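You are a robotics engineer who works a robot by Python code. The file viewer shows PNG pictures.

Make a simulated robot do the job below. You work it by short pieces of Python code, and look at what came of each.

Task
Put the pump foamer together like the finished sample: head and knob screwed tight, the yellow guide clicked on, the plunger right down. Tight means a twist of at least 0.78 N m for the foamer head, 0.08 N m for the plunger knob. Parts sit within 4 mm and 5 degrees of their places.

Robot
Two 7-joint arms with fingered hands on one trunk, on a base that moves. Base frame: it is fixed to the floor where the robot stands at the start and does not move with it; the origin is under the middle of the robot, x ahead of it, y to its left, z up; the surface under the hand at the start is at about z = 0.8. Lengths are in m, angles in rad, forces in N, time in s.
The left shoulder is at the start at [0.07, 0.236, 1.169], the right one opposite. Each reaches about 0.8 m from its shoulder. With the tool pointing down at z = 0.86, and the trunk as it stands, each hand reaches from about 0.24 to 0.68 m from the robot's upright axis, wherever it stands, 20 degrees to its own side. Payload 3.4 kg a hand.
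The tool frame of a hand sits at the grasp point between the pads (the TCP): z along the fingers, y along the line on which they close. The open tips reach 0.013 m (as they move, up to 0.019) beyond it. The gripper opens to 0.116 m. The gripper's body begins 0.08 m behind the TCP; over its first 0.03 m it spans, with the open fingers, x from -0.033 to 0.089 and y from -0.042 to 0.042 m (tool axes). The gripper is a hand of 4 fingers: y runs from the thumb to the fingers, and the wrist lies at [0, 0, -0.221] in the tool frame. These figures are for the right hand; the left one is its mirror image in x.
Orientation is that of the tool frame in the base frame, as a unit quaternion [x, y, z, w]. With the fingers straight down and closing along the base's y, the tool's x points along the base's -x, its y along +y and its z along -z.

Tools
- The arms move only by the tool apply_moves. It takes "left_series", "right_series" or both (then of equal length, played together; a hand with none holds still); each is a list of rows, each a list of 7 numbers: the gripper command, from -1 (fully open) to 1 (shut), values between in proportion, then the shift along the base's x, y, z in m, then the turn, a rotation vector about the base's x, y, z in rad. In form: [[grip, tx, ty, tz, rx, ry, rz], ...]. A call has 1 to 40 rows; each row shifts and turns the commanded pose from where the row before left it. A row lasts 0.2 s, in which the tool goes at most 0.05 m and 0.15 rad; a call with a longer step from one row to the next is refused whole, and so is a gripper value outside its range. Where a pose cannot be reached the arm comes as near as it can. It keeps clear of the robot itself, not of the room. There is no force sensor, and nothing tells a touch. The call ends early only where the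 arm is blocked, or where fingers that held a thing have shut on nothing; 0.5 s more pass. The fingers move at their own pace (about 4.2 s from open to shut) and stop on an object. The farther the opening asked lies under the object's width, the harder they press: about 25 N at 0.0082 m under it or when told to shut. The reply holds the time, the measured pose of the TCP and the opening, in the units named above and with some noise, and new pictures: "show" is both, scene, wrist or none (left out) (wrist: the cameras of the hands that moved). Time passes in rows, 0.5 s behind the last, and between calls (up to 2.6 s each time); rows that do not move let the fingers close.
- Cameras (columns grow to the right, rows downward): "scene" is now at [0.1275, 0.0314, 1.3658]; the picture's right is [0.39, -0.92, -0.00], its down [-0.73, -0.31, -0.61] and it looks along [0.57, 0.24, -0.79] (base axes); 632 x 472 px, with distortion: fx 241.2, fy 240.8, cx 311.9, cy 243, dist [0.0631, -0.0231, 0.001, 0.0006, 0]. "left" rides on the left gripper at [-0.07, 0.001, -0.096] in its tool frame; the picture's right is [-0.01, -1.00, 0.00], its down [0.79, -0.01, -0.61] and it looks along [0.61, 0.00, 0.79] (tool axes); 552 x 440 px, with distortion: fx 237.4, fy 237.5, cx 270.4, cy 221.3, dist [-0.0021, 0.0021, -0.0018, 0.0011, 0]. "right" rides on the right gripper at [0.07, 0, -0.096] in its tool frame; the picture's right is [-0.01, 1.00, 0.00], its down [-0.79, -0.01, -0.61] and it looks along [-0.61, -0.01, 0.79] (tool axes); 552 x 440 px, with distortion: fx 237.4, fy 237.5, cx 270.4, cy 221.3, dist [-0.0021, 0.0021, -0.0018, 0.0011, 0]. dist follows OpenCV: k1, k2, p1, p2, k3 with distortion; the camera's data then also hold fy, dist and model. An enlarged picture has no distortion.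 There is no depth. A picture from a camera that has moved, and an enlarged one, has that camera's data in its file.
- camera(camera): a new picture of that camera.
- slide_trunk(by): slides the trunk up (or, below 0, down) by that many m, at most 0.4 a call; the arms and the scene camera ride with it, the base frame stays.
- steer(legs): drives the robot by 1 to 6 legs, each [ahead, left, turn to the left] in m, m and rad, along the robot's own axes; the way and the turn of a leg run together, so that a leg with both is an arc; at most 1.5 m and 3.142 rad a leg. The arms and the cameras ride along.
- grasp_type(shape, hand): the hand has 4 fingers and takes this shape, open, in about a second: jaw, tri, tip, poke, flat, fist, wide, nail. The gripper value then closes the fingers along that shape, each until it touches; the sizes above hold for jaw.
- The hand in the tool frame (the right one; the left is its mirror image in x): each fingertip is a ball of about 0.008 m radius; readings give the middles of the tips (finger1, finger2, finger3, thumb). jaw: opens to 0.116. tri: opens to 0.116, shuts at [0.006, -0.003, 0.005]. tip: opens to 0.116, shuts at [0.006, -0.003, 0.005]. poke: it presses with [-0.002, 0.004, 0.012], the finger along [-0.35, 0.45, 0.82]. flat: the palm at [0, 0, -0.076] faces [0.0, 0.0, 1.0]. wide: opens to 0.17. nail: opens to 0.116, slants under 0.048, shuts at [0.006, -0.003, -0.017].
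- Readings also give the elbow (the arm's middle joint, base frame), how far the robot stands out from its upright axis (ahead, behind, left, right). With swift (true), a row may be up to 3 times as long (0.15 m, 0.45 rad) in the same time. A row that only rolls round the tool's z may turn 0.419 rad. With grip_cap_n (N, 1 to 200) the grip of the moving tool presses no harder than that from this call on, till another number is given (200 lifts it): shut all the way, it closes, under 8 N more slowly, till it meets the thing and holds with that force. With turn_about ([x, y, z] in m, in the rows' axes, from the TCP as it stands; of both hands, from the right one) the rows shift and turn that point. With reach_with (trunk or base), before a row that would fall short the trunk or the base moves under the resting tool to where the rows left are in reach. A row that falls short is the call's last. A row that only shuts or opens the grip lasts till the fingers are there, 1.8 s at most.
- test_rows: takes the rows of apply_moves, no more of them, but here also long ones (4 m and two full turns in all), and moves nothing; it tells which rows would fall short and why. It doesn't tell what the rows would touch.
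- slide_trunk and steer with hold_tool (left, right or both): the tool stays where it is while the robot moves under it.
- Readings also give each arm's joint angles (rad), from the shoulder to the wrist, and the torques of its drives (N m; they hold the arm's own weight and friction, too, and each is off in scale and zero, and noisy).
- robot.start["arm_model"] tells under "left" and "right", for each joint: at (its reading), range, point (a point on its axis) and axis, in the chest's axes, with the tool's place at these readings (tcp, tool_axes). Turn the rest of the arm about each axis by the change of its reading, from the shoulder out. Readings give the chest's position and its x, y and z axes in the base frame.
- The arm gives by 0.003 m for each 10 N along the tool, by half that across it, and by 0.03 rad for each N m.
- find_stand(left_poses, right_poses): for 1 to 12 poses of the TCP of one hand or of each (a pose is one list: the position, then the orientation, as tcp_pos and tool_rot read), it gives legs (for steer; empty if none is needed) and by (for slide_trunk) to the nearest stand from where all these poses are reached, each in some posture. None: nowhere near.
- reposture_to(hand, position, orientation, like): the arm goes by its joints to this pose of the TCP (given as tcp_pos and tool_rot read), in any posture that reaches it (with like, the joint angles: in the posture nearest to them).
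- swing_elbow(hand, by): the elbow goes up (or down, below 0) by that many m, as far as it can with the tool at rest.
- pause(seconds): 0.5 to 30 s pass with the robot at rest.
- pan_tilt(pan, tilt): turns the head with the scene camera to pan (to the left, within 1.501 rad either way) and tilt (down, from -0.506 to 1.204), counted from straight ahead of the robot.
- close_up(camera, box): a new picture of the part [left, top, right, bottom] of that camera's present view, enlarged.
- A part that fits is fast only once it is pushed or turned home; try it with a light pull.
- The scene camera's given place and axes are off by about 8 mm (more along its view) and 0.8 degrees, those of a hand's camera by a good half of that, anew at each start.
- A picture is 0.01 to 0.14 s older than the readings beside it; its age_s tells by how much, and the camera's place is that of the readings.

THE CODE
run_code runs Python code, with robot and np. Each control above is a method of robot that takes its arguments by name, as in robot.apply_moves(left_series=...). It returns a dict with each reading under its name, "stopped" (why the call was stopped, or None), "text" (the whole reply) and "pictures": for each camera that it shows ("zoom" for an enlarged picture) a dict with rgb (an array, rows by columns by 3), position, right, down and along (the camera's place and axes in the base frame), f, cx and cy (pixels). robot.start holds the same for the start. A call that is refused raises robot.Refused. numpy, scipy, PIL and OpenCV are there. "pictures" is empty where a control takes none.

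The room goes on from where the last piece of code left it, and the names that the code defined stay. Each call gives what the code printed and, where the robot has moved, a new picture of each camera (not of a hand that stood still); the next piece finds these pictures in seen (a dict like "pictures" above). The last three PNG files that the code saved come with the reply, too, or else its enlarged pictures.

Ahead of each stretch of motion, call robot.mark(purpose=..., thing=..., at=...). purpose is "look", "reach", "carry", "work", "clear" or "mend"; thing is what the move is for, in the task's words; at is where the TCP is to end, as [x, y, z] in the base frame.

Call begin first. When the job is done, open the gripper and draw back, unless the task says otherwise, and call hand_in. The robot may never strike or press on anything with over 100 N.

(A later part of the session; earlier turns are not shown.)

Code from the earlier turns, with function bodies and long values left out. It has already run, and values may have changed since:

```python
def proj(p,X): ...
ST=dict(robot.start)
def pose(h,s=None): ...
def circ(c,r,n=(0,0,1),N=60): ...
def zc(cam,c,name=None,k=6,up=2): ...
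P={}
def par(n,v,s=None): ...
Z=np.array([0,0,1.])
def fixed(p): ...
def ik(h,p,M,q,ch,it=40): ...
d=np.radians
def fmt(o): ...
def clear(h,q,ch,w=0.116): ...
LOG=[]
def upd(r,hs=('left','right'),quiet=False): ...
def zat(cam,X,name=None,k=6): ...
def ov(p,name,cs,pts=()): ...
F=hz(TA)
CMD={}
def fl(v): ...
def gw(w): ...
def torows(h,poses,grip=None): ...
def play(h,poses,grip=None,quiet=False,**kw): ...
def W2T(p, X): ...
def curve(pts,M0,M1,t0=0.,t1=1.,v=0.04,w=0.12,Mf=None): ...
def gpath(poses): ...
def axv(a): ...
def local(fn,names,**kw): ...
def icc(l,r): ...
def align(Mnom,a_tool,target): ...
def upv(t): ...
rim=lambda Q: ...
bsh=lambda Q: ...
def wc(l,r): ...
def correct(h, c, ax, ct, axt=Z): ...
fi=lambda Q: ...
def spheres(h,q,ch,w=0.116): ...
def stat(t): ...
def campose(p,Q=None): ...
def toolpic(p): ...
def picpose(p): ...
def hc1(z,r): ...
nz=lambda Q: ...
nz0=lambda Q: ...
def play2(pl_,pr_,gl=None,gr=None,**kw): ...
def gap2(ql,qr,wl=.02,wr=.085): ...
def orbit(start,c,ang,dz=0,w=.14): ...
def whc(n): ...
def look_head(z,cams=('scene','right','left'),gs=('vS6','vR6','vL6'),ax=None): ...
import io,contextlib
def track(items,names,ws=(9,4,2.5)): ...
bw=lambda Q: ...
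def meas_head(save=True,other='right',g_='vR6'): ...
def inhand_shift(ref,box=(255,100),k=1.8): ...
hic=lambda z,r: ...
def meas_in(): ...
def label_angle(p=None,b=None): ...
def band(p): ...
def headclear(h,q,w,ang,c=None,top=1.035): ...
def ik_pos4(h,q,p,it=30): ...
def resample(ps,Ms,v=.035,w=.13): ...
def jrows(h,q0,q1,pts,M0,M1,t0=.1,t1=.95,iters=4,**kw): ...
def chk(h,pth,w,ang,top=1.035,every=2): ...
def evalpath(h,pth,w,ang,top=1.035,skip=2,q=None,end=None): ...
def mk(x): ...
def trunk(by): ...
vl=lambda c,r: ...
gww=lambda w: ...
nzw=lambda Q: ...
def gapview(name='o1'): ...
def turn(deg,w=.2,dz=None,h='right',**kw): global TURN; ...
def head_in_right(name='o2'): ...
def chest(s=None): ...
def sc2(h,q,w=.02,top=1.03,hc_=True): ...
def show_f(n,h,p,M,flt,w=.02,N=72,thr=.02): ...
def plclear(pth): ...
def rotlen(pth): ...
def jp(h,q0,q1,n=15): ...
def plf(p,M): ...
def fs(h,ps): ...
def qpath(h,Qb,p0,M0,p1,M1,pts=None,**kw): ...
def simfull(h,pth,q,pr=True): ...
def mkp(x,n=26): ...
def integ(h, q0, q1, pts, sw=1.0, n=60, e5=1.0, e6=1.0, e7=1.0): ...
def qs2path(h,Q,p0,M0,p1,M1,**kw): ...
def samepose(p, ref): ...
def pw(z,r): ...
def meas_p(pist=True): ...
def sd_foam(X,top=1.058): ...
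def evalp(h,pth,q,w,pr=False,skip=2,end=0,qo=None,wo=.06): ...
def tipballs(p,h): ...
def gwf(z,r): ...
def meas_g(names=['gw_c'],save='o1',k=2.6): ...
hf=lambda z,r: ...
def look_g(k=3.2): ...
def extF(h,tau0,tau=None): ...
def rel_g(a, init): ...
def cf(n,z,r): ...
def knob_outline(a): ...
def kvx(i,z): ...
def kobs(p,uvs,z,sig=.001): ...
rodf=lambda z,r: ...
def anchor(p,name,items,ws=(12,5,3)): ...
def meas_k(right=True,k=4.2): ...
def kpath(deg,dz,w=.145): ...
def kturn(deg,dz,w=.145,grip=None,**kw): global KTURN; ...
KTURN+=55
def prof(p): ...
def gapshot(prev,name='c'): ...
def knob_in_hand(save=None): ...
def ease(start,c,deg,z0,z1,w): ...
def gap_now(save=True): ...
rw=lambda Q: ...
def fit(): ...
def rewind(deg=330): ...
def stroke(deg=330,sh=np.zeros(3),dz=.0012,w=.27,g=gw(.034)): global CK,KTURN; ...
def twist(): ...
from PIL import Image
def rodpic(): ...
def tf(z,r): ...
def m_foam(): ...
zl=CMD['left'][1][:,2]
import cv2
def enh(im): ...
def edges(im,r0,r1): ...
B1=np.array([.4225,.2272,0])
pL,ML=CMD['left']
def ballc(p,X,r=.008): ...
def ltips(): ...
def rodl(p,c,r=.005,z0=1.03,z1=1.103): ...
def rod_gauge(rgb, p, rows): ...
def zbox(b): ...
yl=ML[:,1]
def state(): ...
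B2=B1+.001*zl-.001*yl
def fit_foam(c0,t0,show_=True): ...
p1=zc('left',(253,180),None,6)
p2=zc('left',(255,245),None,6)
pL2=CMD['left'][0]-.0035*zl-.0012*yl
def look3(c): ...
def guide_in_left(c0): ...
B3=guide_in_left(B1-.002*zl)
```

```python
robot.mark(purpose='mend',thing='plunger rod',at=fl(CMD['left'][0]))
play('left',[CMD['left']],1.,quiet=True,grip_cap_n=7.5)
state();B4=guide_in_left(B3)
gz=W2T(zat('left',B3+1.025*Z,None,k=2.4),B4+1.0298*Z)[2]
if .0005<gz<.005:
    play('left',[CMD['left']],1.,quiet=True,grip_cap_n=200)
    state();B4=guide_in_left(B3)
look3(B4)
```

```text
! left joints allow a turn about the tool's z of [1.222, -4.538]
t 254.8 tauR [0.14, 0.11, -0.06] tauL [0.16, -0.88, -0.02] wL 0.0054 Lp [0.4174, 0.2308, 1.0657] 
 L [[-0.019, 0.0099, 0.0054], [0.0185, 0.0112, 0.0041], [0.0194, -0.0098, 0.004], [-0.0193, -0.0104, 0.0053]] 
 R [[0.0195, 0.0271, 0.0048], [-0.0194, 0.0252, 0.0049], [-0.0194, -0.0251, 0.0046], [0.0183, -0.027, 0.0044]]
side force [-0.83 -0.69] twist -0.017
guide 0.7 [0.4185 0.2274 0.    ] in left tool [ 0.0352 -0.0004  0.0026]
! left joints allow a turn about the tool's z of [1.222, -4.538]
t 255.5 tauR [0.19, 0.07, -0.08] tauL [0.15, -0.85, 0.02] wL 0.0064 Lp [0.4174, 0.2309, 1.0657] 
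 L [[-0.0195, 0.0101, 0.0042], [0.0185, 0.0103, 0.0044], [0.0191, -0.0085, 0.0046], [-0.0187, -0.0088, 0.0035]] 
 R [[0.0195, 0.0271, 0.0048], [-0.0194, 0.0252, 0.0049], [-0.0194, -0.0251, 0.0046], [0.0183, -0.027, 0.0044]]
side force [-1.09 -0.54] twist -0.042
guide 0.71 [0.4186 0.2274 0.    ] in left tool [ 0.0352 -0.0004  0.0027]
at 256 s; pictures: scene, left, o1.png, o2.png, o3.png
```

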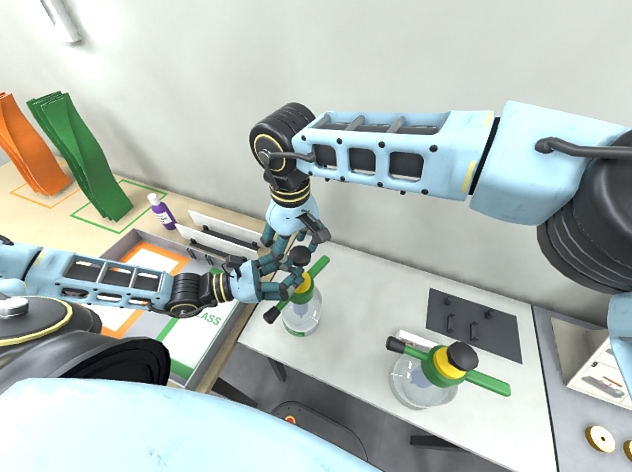

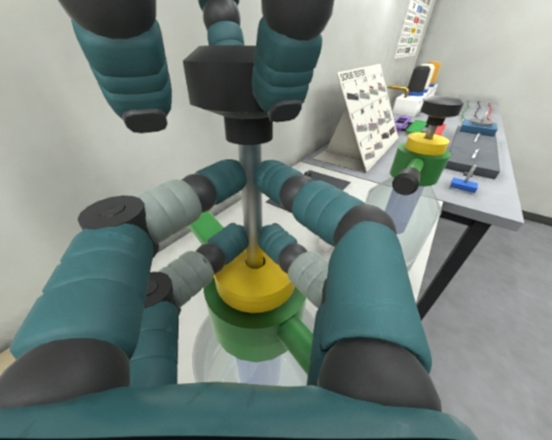

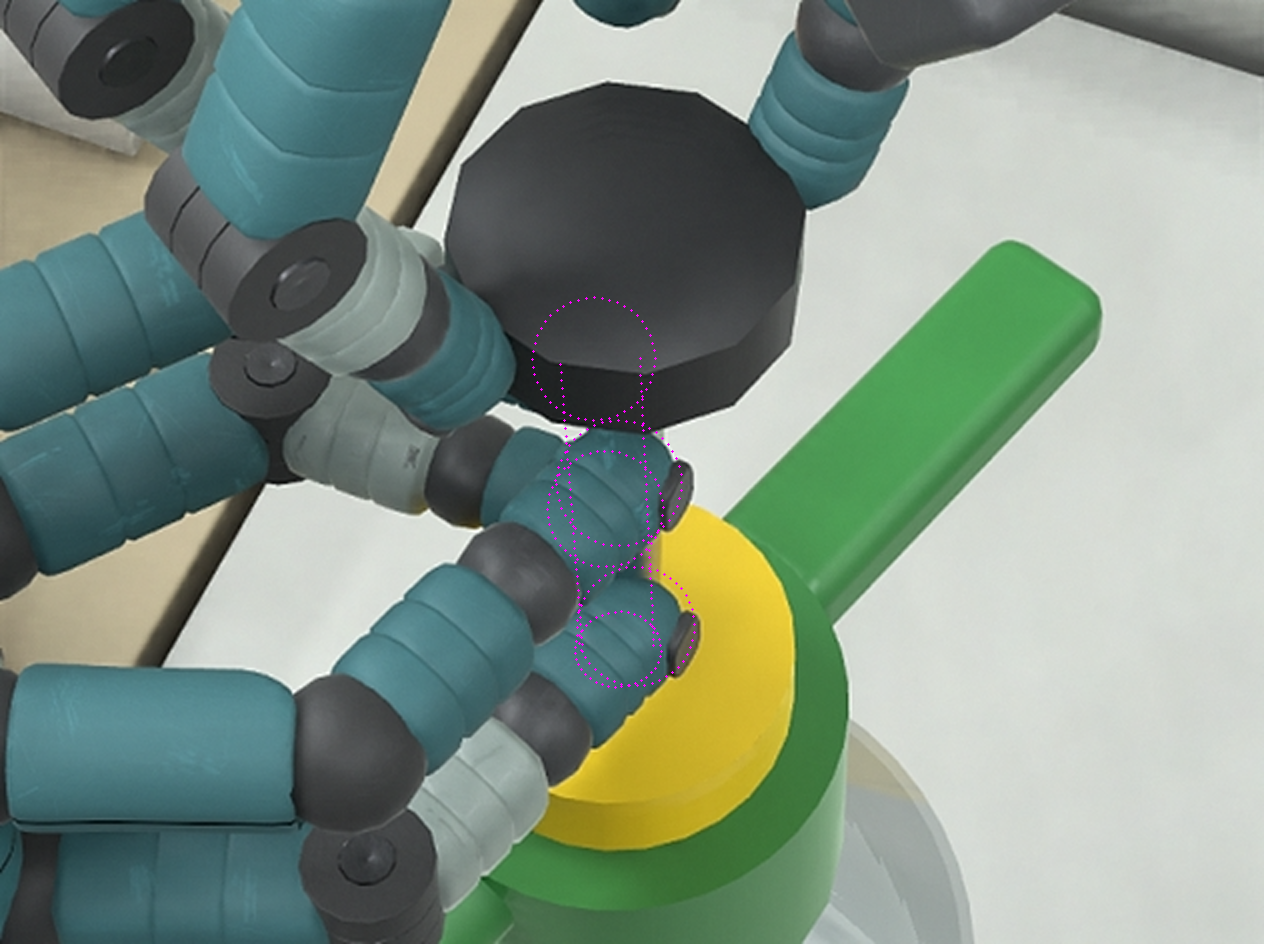

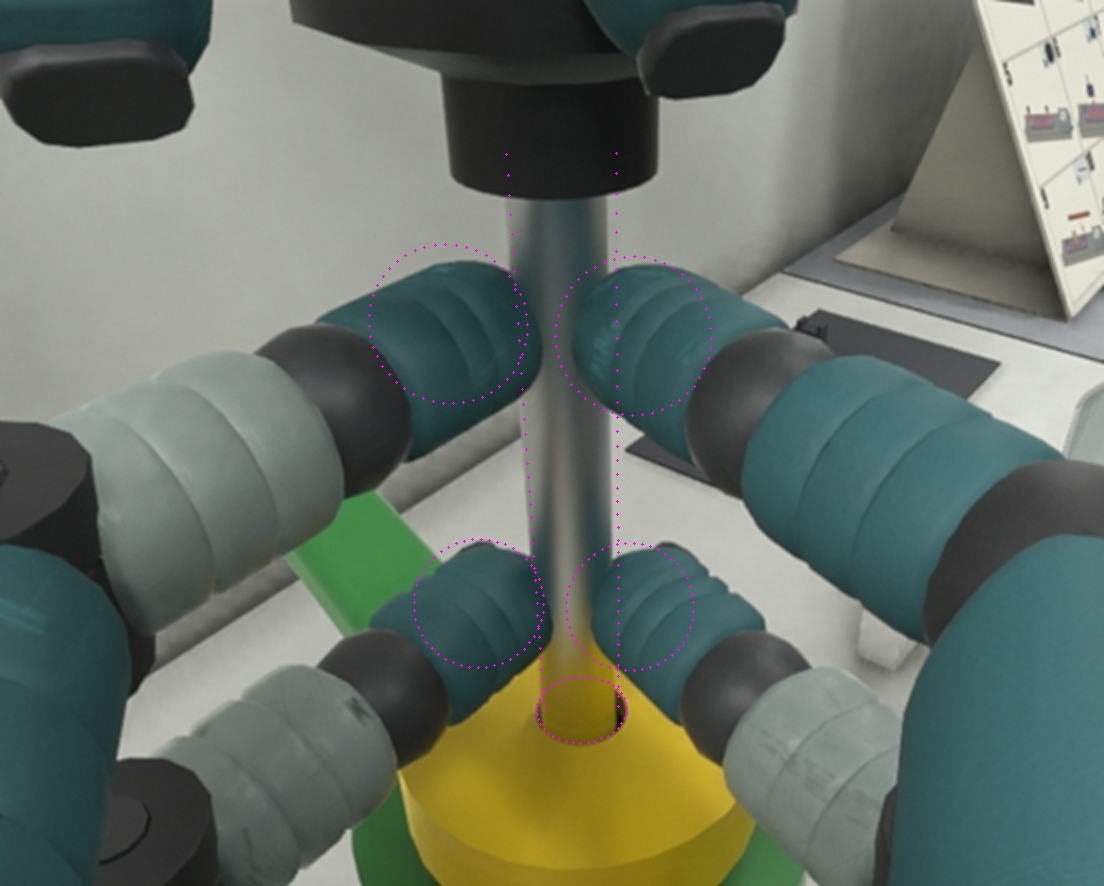

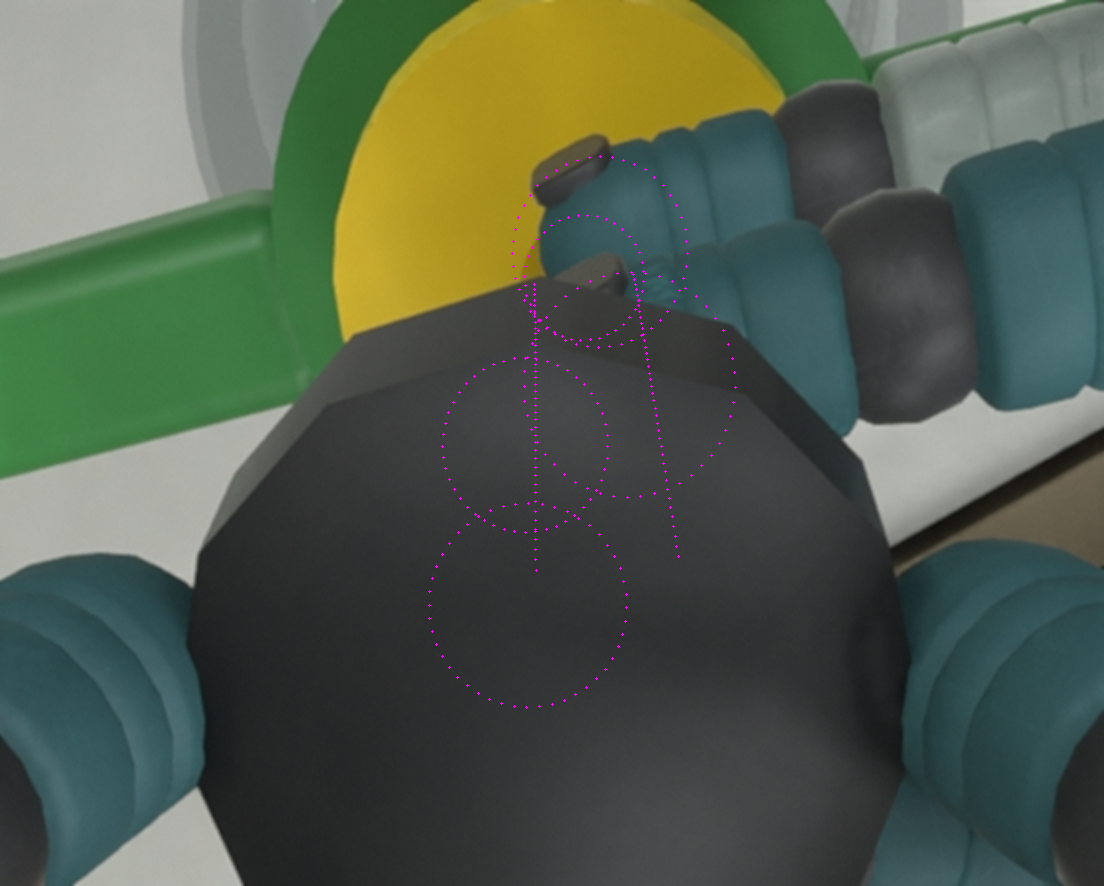

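```python
CK=(CMD['right'][0]+CMD['right'][1]@np.array([.018,0,0]))*[1,1,0]
robot.mark(purpose='work',thing='plunger knob',at=fl(CMD['right'][0]))
HIST=[]
def gz_now():
    with contextlib.redirect_stdout(io.StringIO()): c=guide_in_left(B4)
    return W2T(zat('left',B3+1.025*Z,None,k=2.4),c+1.0298*Z)[2]
def tstep(deg):
    global KTURN
    with contextlib.redirect_stdout(io.StringIO()): r=play('right',ease(CMD['right'],CK,deg,0,0,.09),quiet=True)
    KTURN+=deg;print('--',KTURN,r['stopped'],'tauR',ST['right_joint torques'][4:],'tauL',ST['left_joint torques'][4:],'wL',ST['left_width'],'q7',ST['right_joint angles'][6])
    t=twist();c,ang=knob_in_hand();g=gz_now();print('guide z %.4f'%g);HIST.append((KTURN,t,ang,g));return t,ang,g
knob_in_hand();g0=gz_now()
for dg in (6,5,5):
    t,ang,g=tstep(dg)
    if t>.125 or abs(g-g0)>.0008: break
look3(B4)
```

```text
knob in tool [0.0173 0.0003 0.0277] flat turned cw by 14.6 deg amp 0.0003 0.6
-- 1491 None tauR [0.61, 0.27, 0.06] tauL [0.43, -0.93, 0.04] wL 0.0066 q7 2.046
side force [-2.76 -1.61] twist 0.077
knob in tool [0.0177 0.0005 0.0276] flat turned cw by 14.6 deg amp 0.0003 1.21
guide z 0.0040
at 257 s; pictures: scene, right, left, o1.png, o2.png, o3.png
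```

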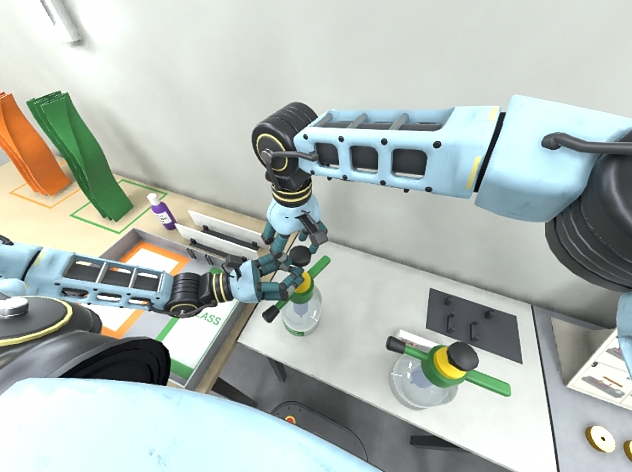

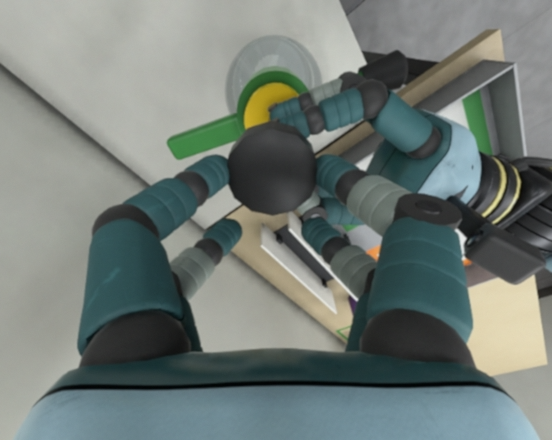

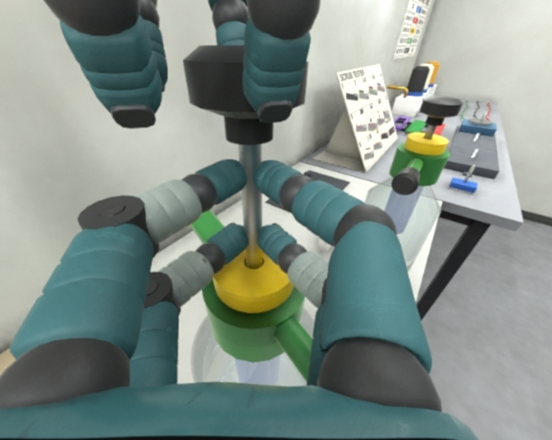

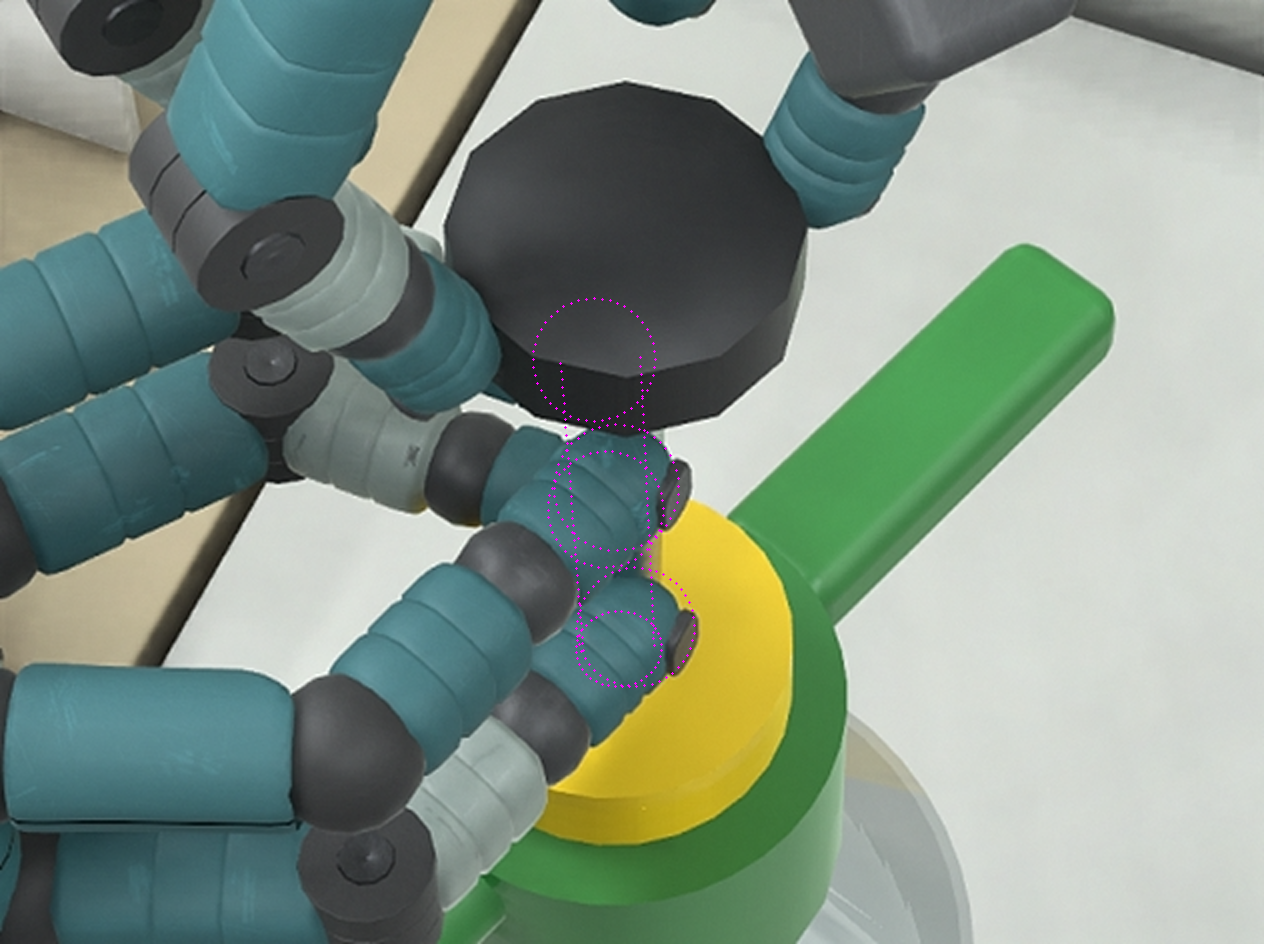

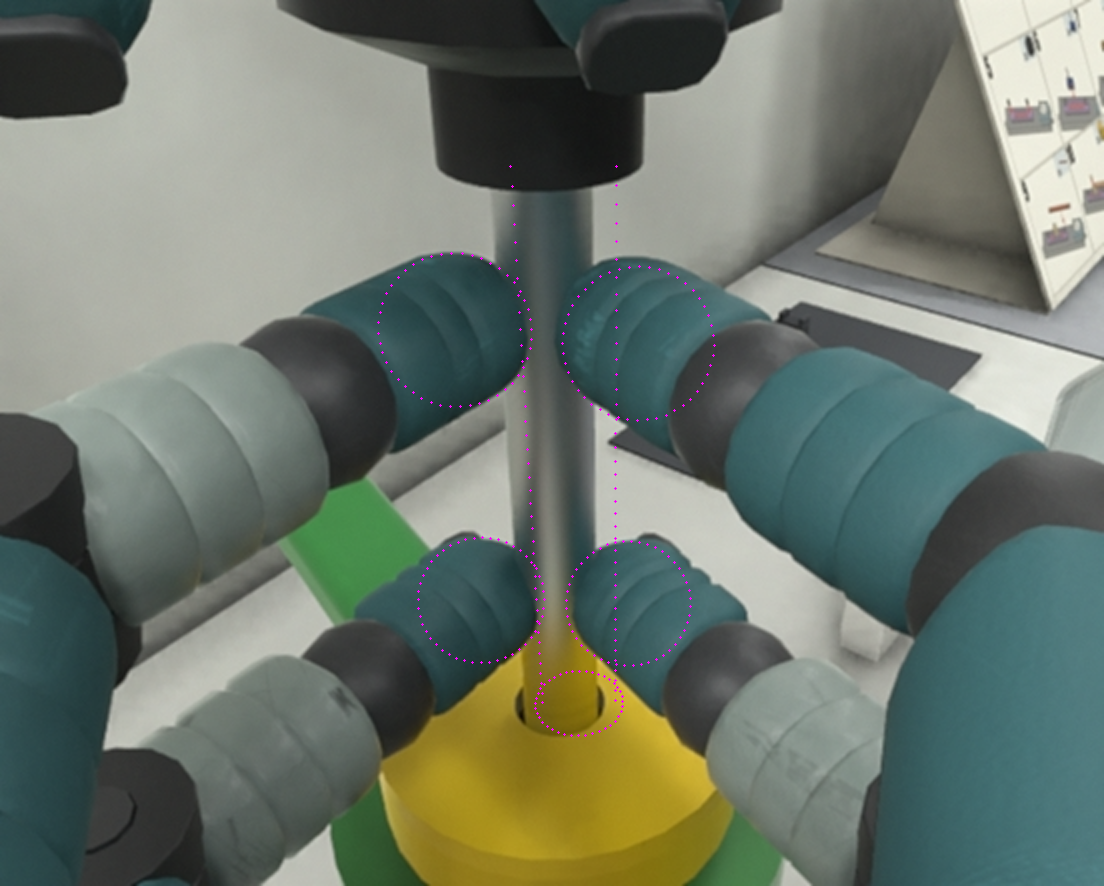

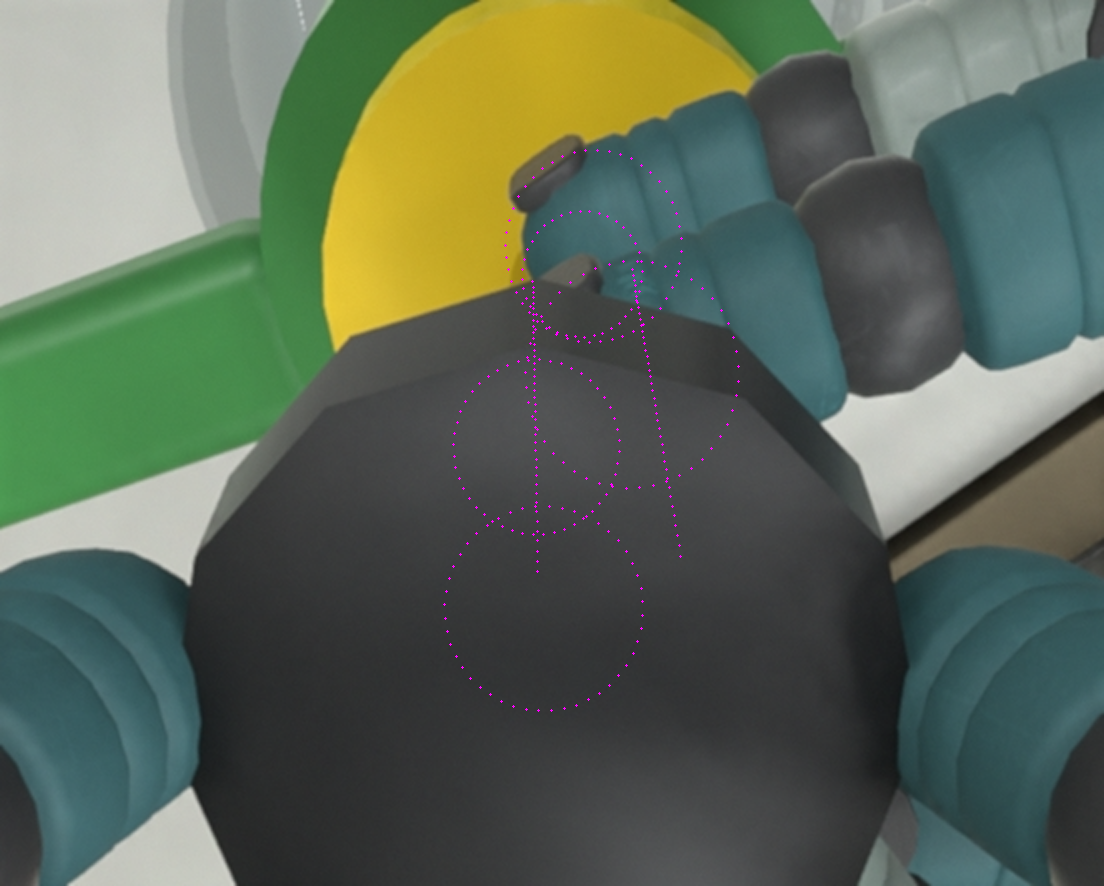

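```python
def avg(n=4):
    ts=[];tt=[]
    for i in range(n):
        with contextlib.redirect_stdout(io.StringIO()):
            upd(robot.pause(seconds=.5),quiet=True);ts.append(twist())
        tt.append(ST['right_joint torques'][4:]+ST['left_joint torques'][4:]+[ST['left_width']])
    print('avg twist',np.round(ts,3),round(np.mean(ts),3),'tau',np.round(np.mean(tt,0),4));return np.mean(ts)
r=robot.camera(camera='scene');print([k for k in r if k!='pictures'])
def sbox():
    p=robot.close_up(camera='scene',box=[270,240,334,310])['pictures']['zoom'];return p['rgb']
S0=sbox();L0=zbox([205,135,297,208])['rgb']
avg()
S1=sbox();L1=zbox([205,135,297,208])['rgb']
Image.fromarray(np.hstack([S0,S1])).save('o1.png');Image.fromarray(np.hstack([enh(L0),enh(L1)])).save('o2.png')
```

```text
['stopped', 'text', 'taken']
avg twist [0.042 0.02  0.002 0.028] 0.023 tau [ 0.5075  0.195   0.0025  0.415  -0.84    0.0775  0.0069]
at 259 s; pictures: scene, left, o1.png, o2.png
```

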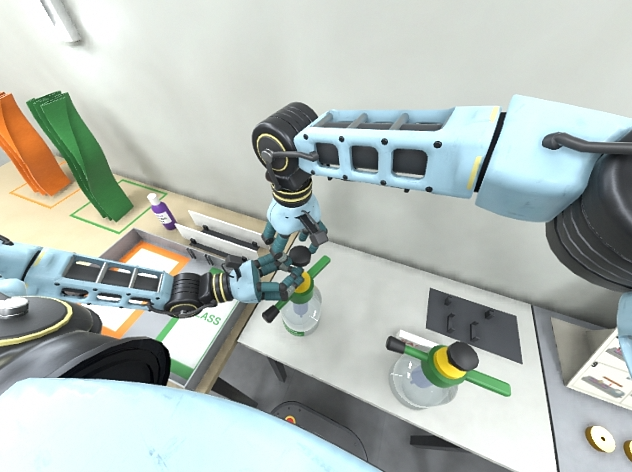

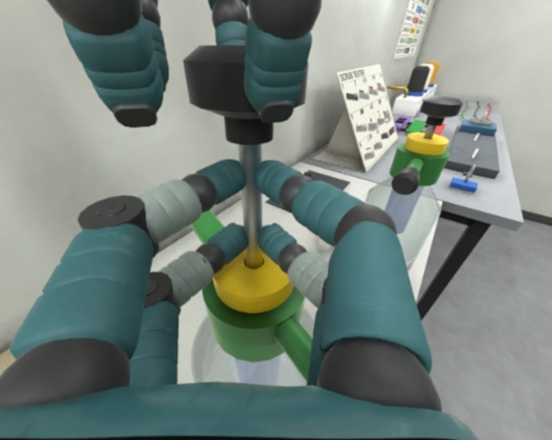

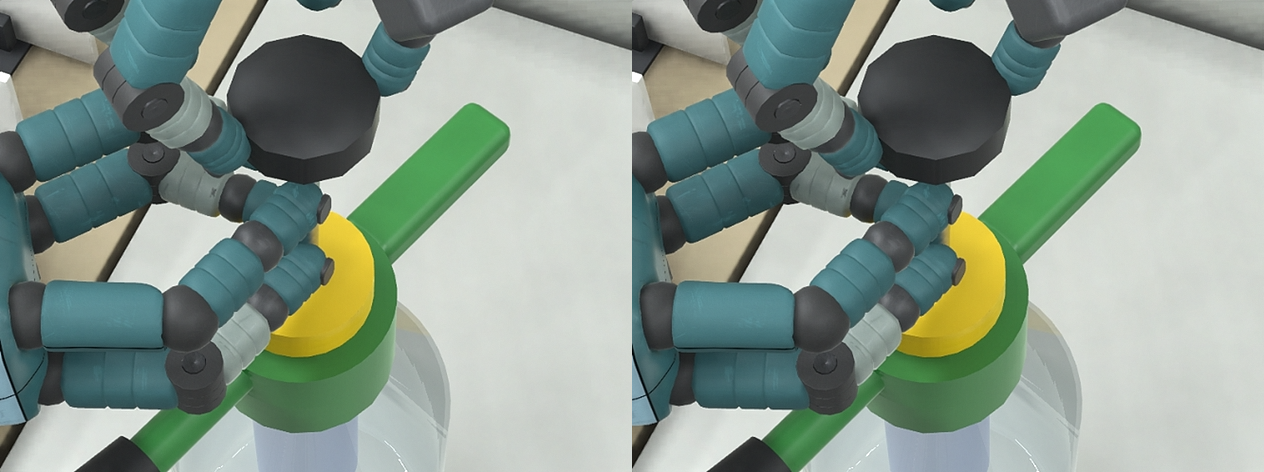

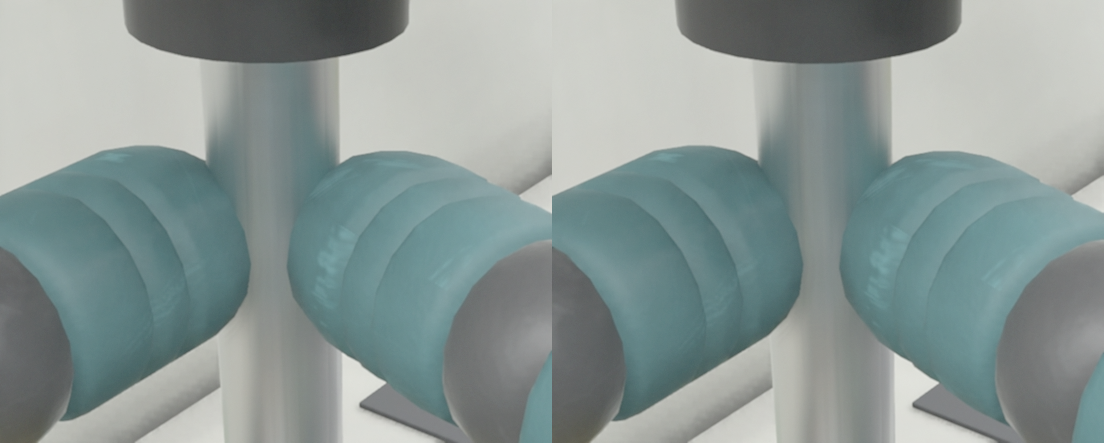

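```python
robot.mark(purpose='work',thing='plunger knob',at=fl(CMD['right'][0]))
SS=[S1];LL=[L1]
def hubw(im):
    g=im[2:18].astype(np.float32).mean((0,2));dd=np.gradient(cv2.GaussianBlur(g[None],(0,0),1.2)[0]);i=60+np.argmin(dd[60:250]);j=300+np.argmax(dd[300:480])
    f=lambda k:k+.5*(dd[k-1]-dd[k+1])/(dd[k-1]-2*dd[k]+dd[k+1]);return f(j)-f(i)
w0=hubw(L1);print(w0)
for dg in (10,10):
    t,ang,g=tstep(dg);SS.append(sbox());LL.append(zbox([205,135,297,208])['rgb']);w_=hubw(LL[-1]);print('hub px',w_)
    if t>.14 or abs(w_-w0)>3: break
Image.fromarray(np.hstack([s_[:,150:550] for s_ in SS])).save('o1.png');Image.fromarray(np.hstack([enh(x) for x in LL])).save('o2.png')
```

```text
285.4556975737214
-- 1501 None tauR [1.12, -0.94, 0.09] tauL [0.17, -0.77, -0.04] wL 0.0039 q7 2.206
side force [-5.59  3.52] twist 0.020
knob in tool [0.0174 0.0008 0.0279] flat turned cw by 13.0 deg amp 0.0003 1.09
guide z 0.0049
hub px 258.58948543667793
at 260 s; pictures: scene, right, left, o1.png, o2.png
```

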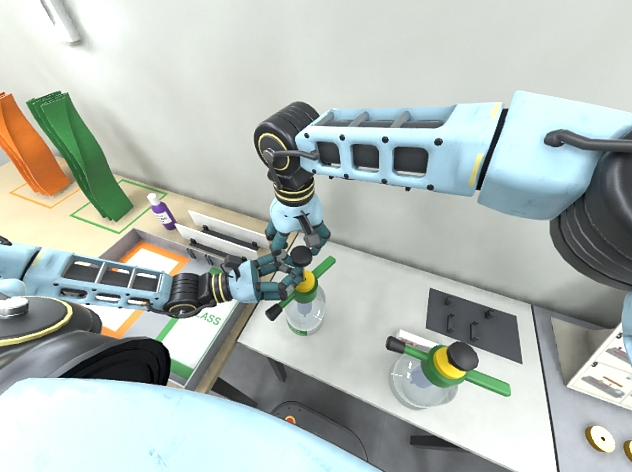

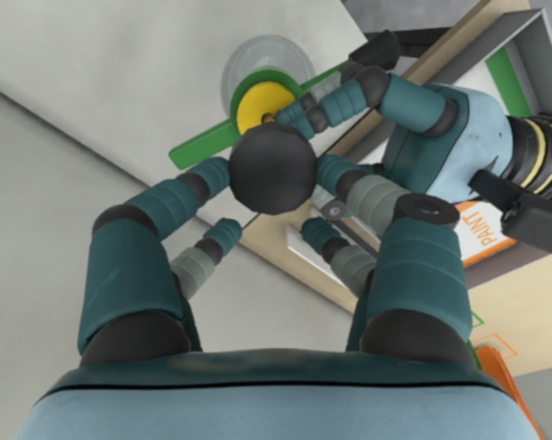

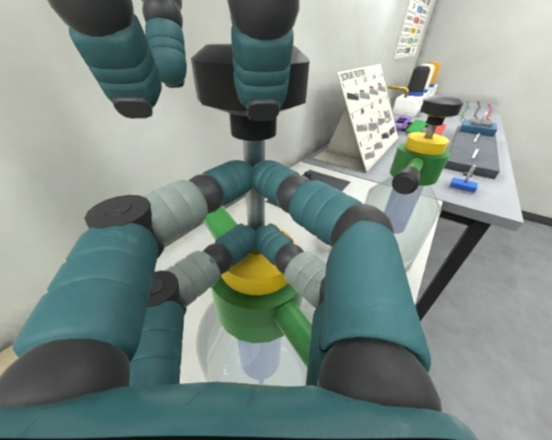

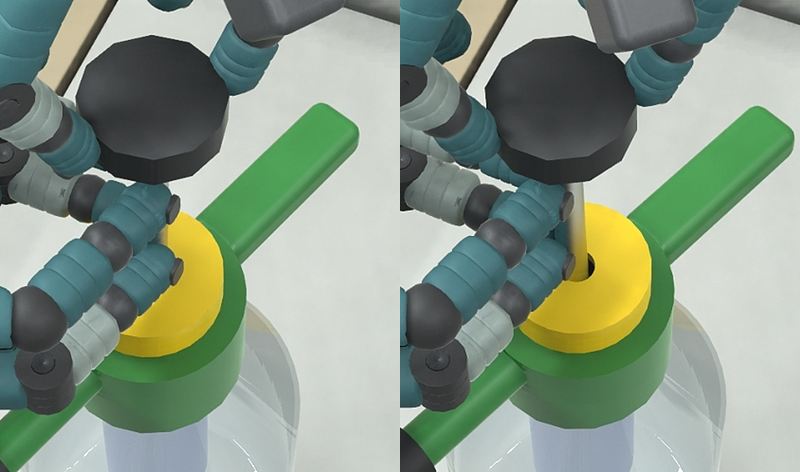

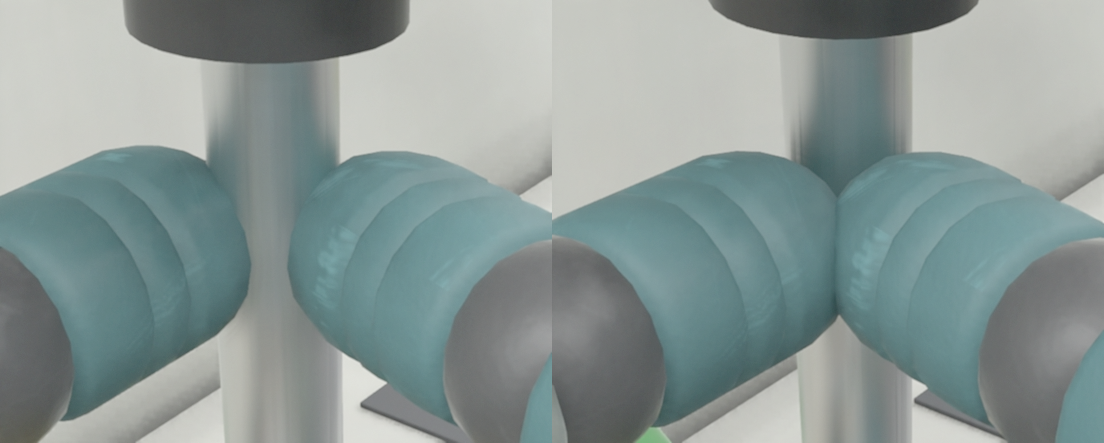

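```python
state()
for L_ in LOG:
    if 'right_joint angles' not in L_: continue
    for h in('left','right'):
        t=np.array(L_[h+'_fingertips'])
        if abs(abs(t[:,0])-.019).max()>.0013: print(L_['time_s'],h,L_[h+'_shape'],L_[h+'_width'],t.tolist(),L_[h+'_joint torques'][4:])
fit_foam(B4+.009*zl+1.0133*Z,np.zeros(2))
```

```text
t 259.8 tauR [1.12, -0.94, 0.09] tauL [0.17, -0.77, -0.04] wL 0.0039 Lp [0.4156, 0.2317, 1.0656] 
 L [[-0.0195, 0.006, 0.0032], [0.0189, 0.0061, 0.0026], [0.0189, -0.0068, 0.0035], [-0.0195, -0.0074, 0.0033]] 
 R [[0.0195, 0.0271, 0.0048], [-0.0194, 0.0252, 0.0049], [-0.0194, -0.0251, 0.0046], [0.0178, -0.0262, 0.0047]]
side force [-5.59  3.52] twist 0.020
185.7 right jaw 0.0353 [[0.0182, 0.0281, 0.0053], [-0.0187, 0.0178, 0.0027], [-0.0183, -0.0175, 0.0034], [0.0174, -0.0263, 0.0044]] [-0.01, 0.0, -0.07]
203.2 right jaw 0.0347 [[0.0191, 0.0281, 0.0062], [-0.0193, 0.0158, 0.0031], [-0.019, -0.016, 0.0023], [0.0172, -0.027, 0.0051]] [-0.11, -0.04, -0.04]
0.97 [0.4273 0.2216 1.0118] [-0.0043 -0.0079] 0.5168908589705327
bottom [0.4282 0.2232 0.7992] moved 0.02662993643525306 guide in left tool [ 0.0377 -0.001   0.0157]
at 260 s; pictures: o1.png, o2.png, o3.png
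```

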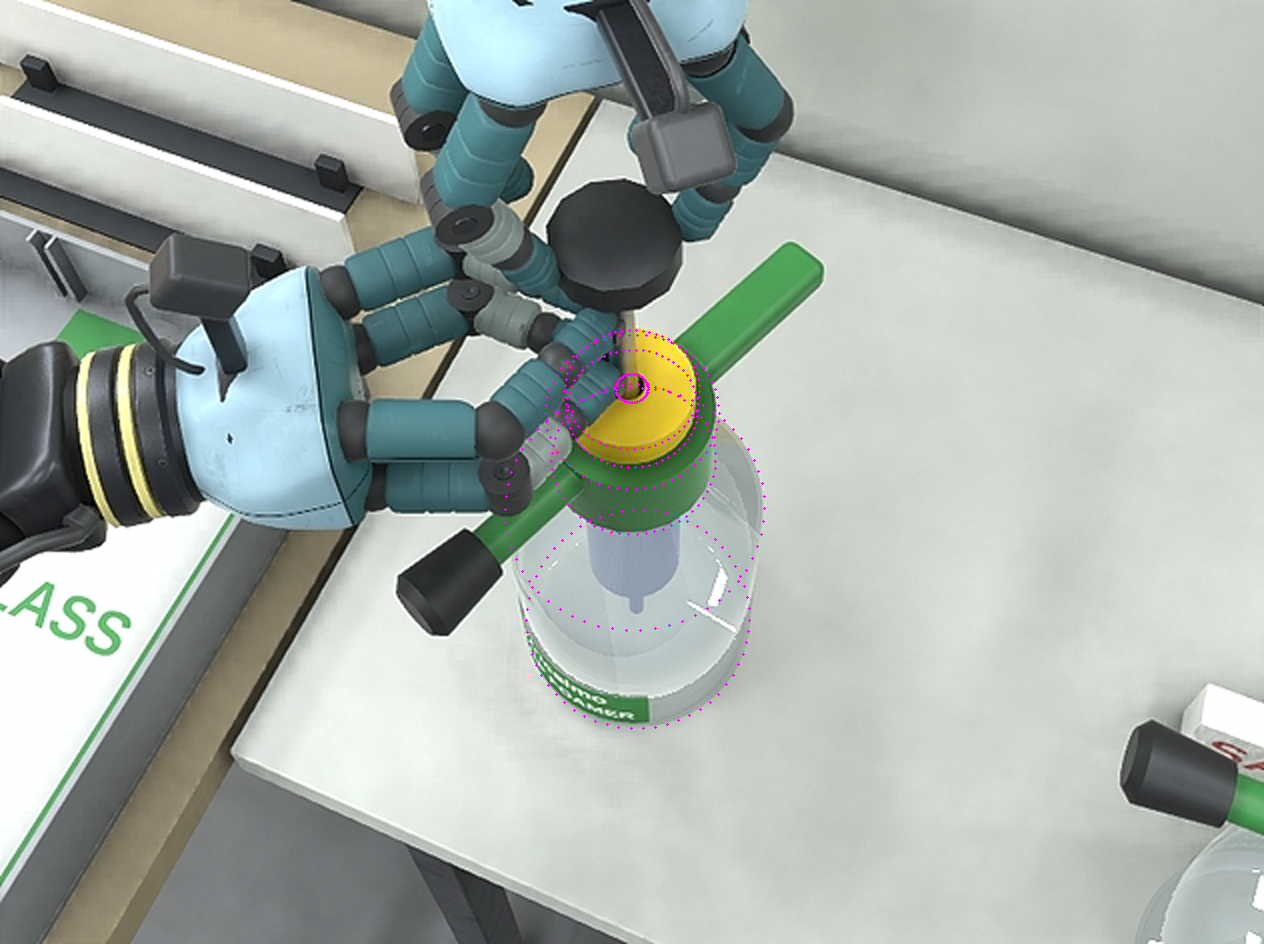

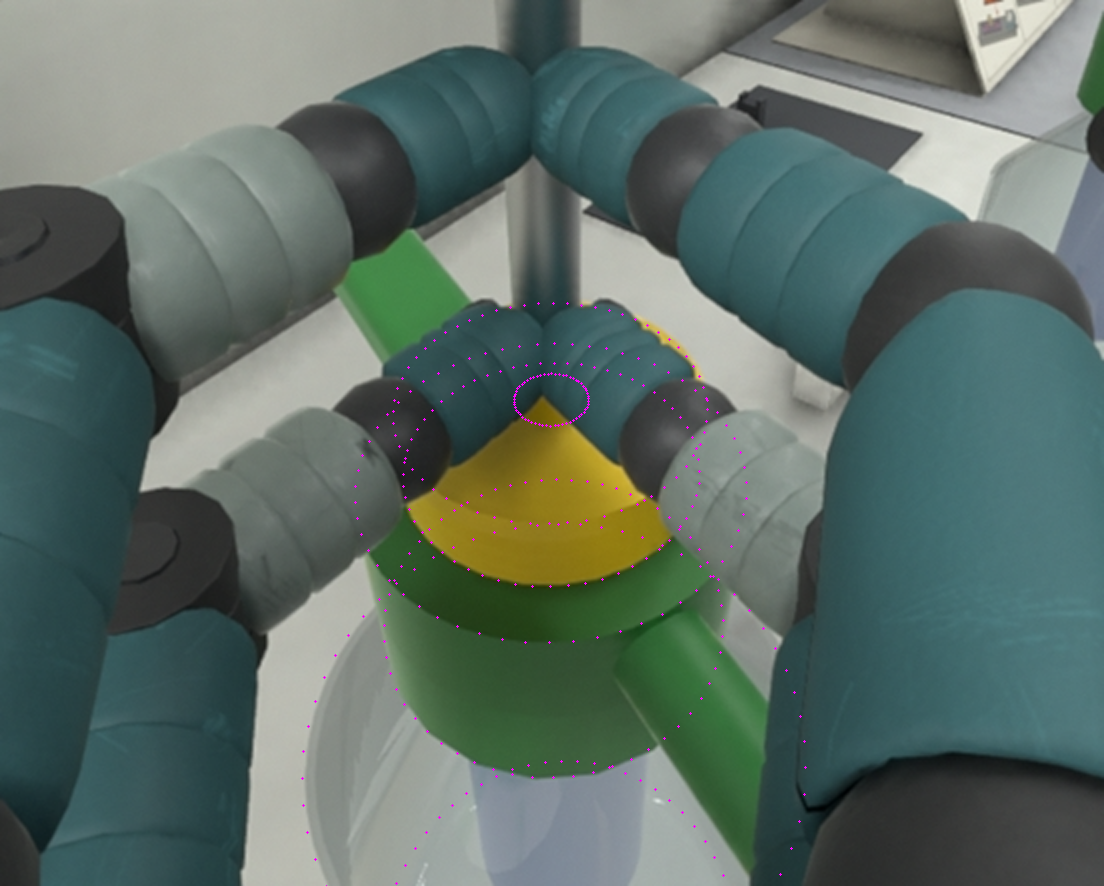

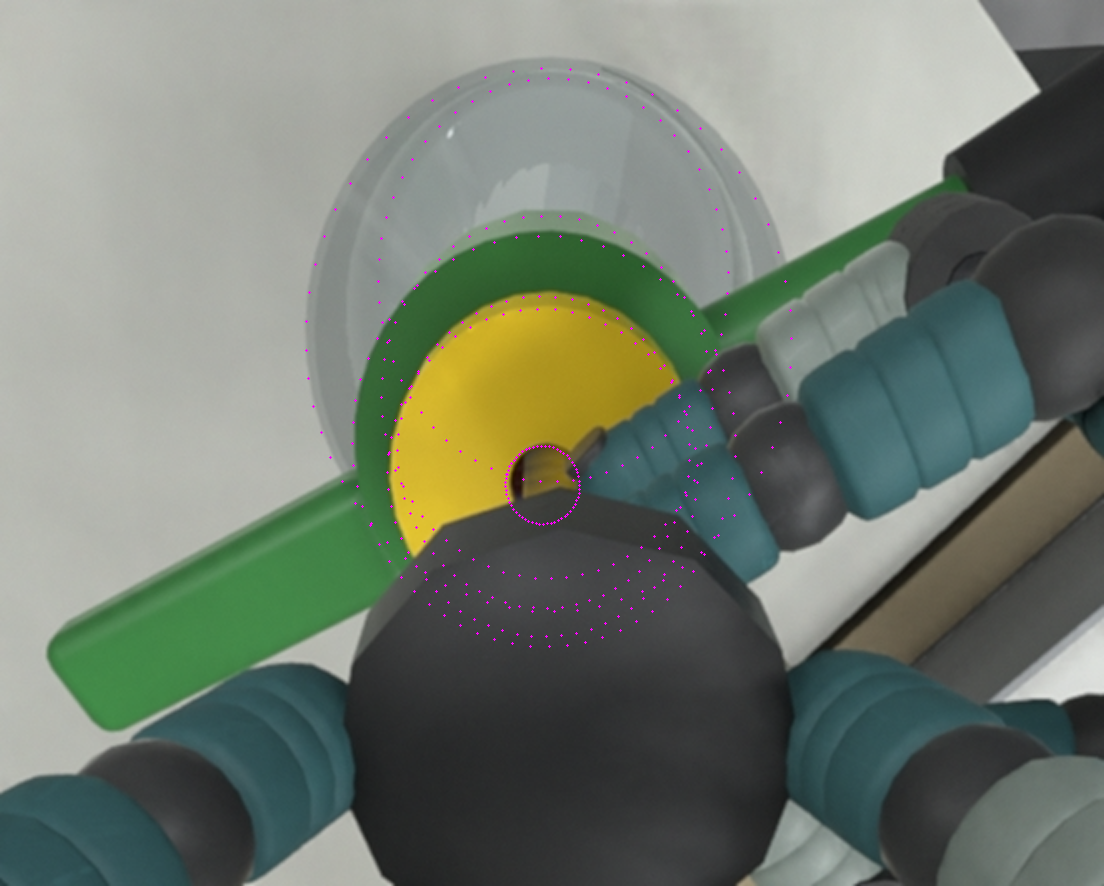

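```python
def handle_az(c):
    s=zat('scene',c+1.0*Z,None,k=3.5);g=s['rgb'].astype(int);m=(g[...,1]-g[...,0]>30)&(g[...,1]-g[...,2]>30)
    best=[]
    for a_ in np.arange(-60,30,.25):
        u=np.array([np.cos(d(a_)),np.sin(d(a_)),0]);n=np.cross(Z,u)
        X=np.array([c+r_*u+w_*n+1.008*Z for r_ in np.linspace(.05,.1,14) for w_ in np.linspace(-.016,.016,17)]);uv=np.round(proj(fixed(s),X)).astype(int)
        ok=(uv[:,0]>=0)&(uv[:,0]<m.shape[1])&(uv[:,1]>=0)&(uv[:,1]<m.shape[0]);best.append(m[uv[ok,1],uv[ok,0]].sum())
    b=np.array(best,float);b=np.clip(b-.5*b.max(),0,None);return (np.arange(-60,30,.25)*b).sum()/b.sum()
B5=np.array([.4279,.2213,0]);h_=handle_az(B5);print('handle az world',h_,'T',h_-np.degrees(np.arctan2(F[1],F[0])))
knob_in_hand();print(P['kw_c'],CMD['right'][0],pose('right')[0])
pR,MR=CMD['right'];pL,ML=CMD['left']
pRd=B5-MR@np.array([.0175,0,0])+(pR[2]-.0535)*Z
sl=[.15,.5,.85,1,1,1,1];sx=[.5,1,1,1,1,1,1];sz=[0,.05,.25,.55,.8,.94,1]
pl_=[(pL-.065*t*zl,ML) for t in sl];pr_=[(pR+(pRd-pR)*[a_,a_,b_],MR) for a_,b_ in zip(sx,sz)]
ql=np.array(ST['left_joint angles']);qr=np.array(ST['right_joint angles'])
for (a_,A),(b_,B_) in zip(pl_,pr_):
    ql,e=ik('left',a_,A,ql,chest(),30);qr,e2=ik('right',b_,B_,qr,chest(),30);print(round(gap2(ql,qr,.02,.04),3),np.round(ql,2),fmt(clear('left',ql,chest(),.02)))
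print(robot.test_rows(left_series=torows('left',pl_,gw(.03)),right_series=torows('right',pr_))['text'])
```

```text
handle az world -5.655607995558023 T -22.159054096700302
knob in tool [0.0174 0.0008 0.0278] flat turned cw by 12.8 deg amp 0.0003 1.04
[0.424  0.2234 1.1007] [0.4323 0.2412 1.129 ] [0.4346 0.2392 1.1287]
0.025 [ 0.81  1.56 -1.82  2.23 -2.26 -0.73 -1.65] sam 0.198 tab 0.199 roo 0.152 bot 0.097 bod 0.152
0.023 [ 0.79  1.62 -1.84  2.23 -2.33 -0.78 -1.59] sam 0.215 tab 0.199 roo 0.145 bot 0.119 bod 0.146
0.027 [ 0.77  1.68 -1.85  2.23 -2.4  -0.84 -1.54] sam 0.233 tab 0.199 roo 0.139 bot 0.138 bod 0.139
0.029 [ 0.76  1.71 -1.86  2.22 -2.42 -0.87 -1.53] sam 0.241 tab 0.199 roo 0.137 bot 0.146 bod 0.137
0.028 [ 0.76  1.71 -1.86  2.22 -2.42 -0.87 -1.53] sam 0.241 tab 0.199 roo 0.137 bot 0.146 bod 0.137
0.027 [ 0.76  1.71 -1.86  2.22 -2.42 -0.87 -1.53] sam 0.241 tab 0.199 roo 0.137 bot 0.146 bod 0.137
0.024 [ 0.76  1.71 -1.86  2.22 -2.42 -0.87 -1.53] sam 0.241 tab 0.199 roo 0.137 bot 0.146 bod 0.137
every row is in reach
left fingertips at the last pose, as now bent (base frame): [[0.372, 0.273, 1.084], [0.371, 0.273, 1.046], [0.363, 0.261, 1.046], [0.363, 0.261, 1.084]]
right fingertips at the last pose, as now bent (base frame): [[0.404, 0.233, 1.07], [0.425, 0.265, 1.071], [0.468, 0.239, 1.071], [0.45, 0.207, 1.07]]
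at 260 s; pictures: scene, 788_zoom.png, 790_zoom.png
```

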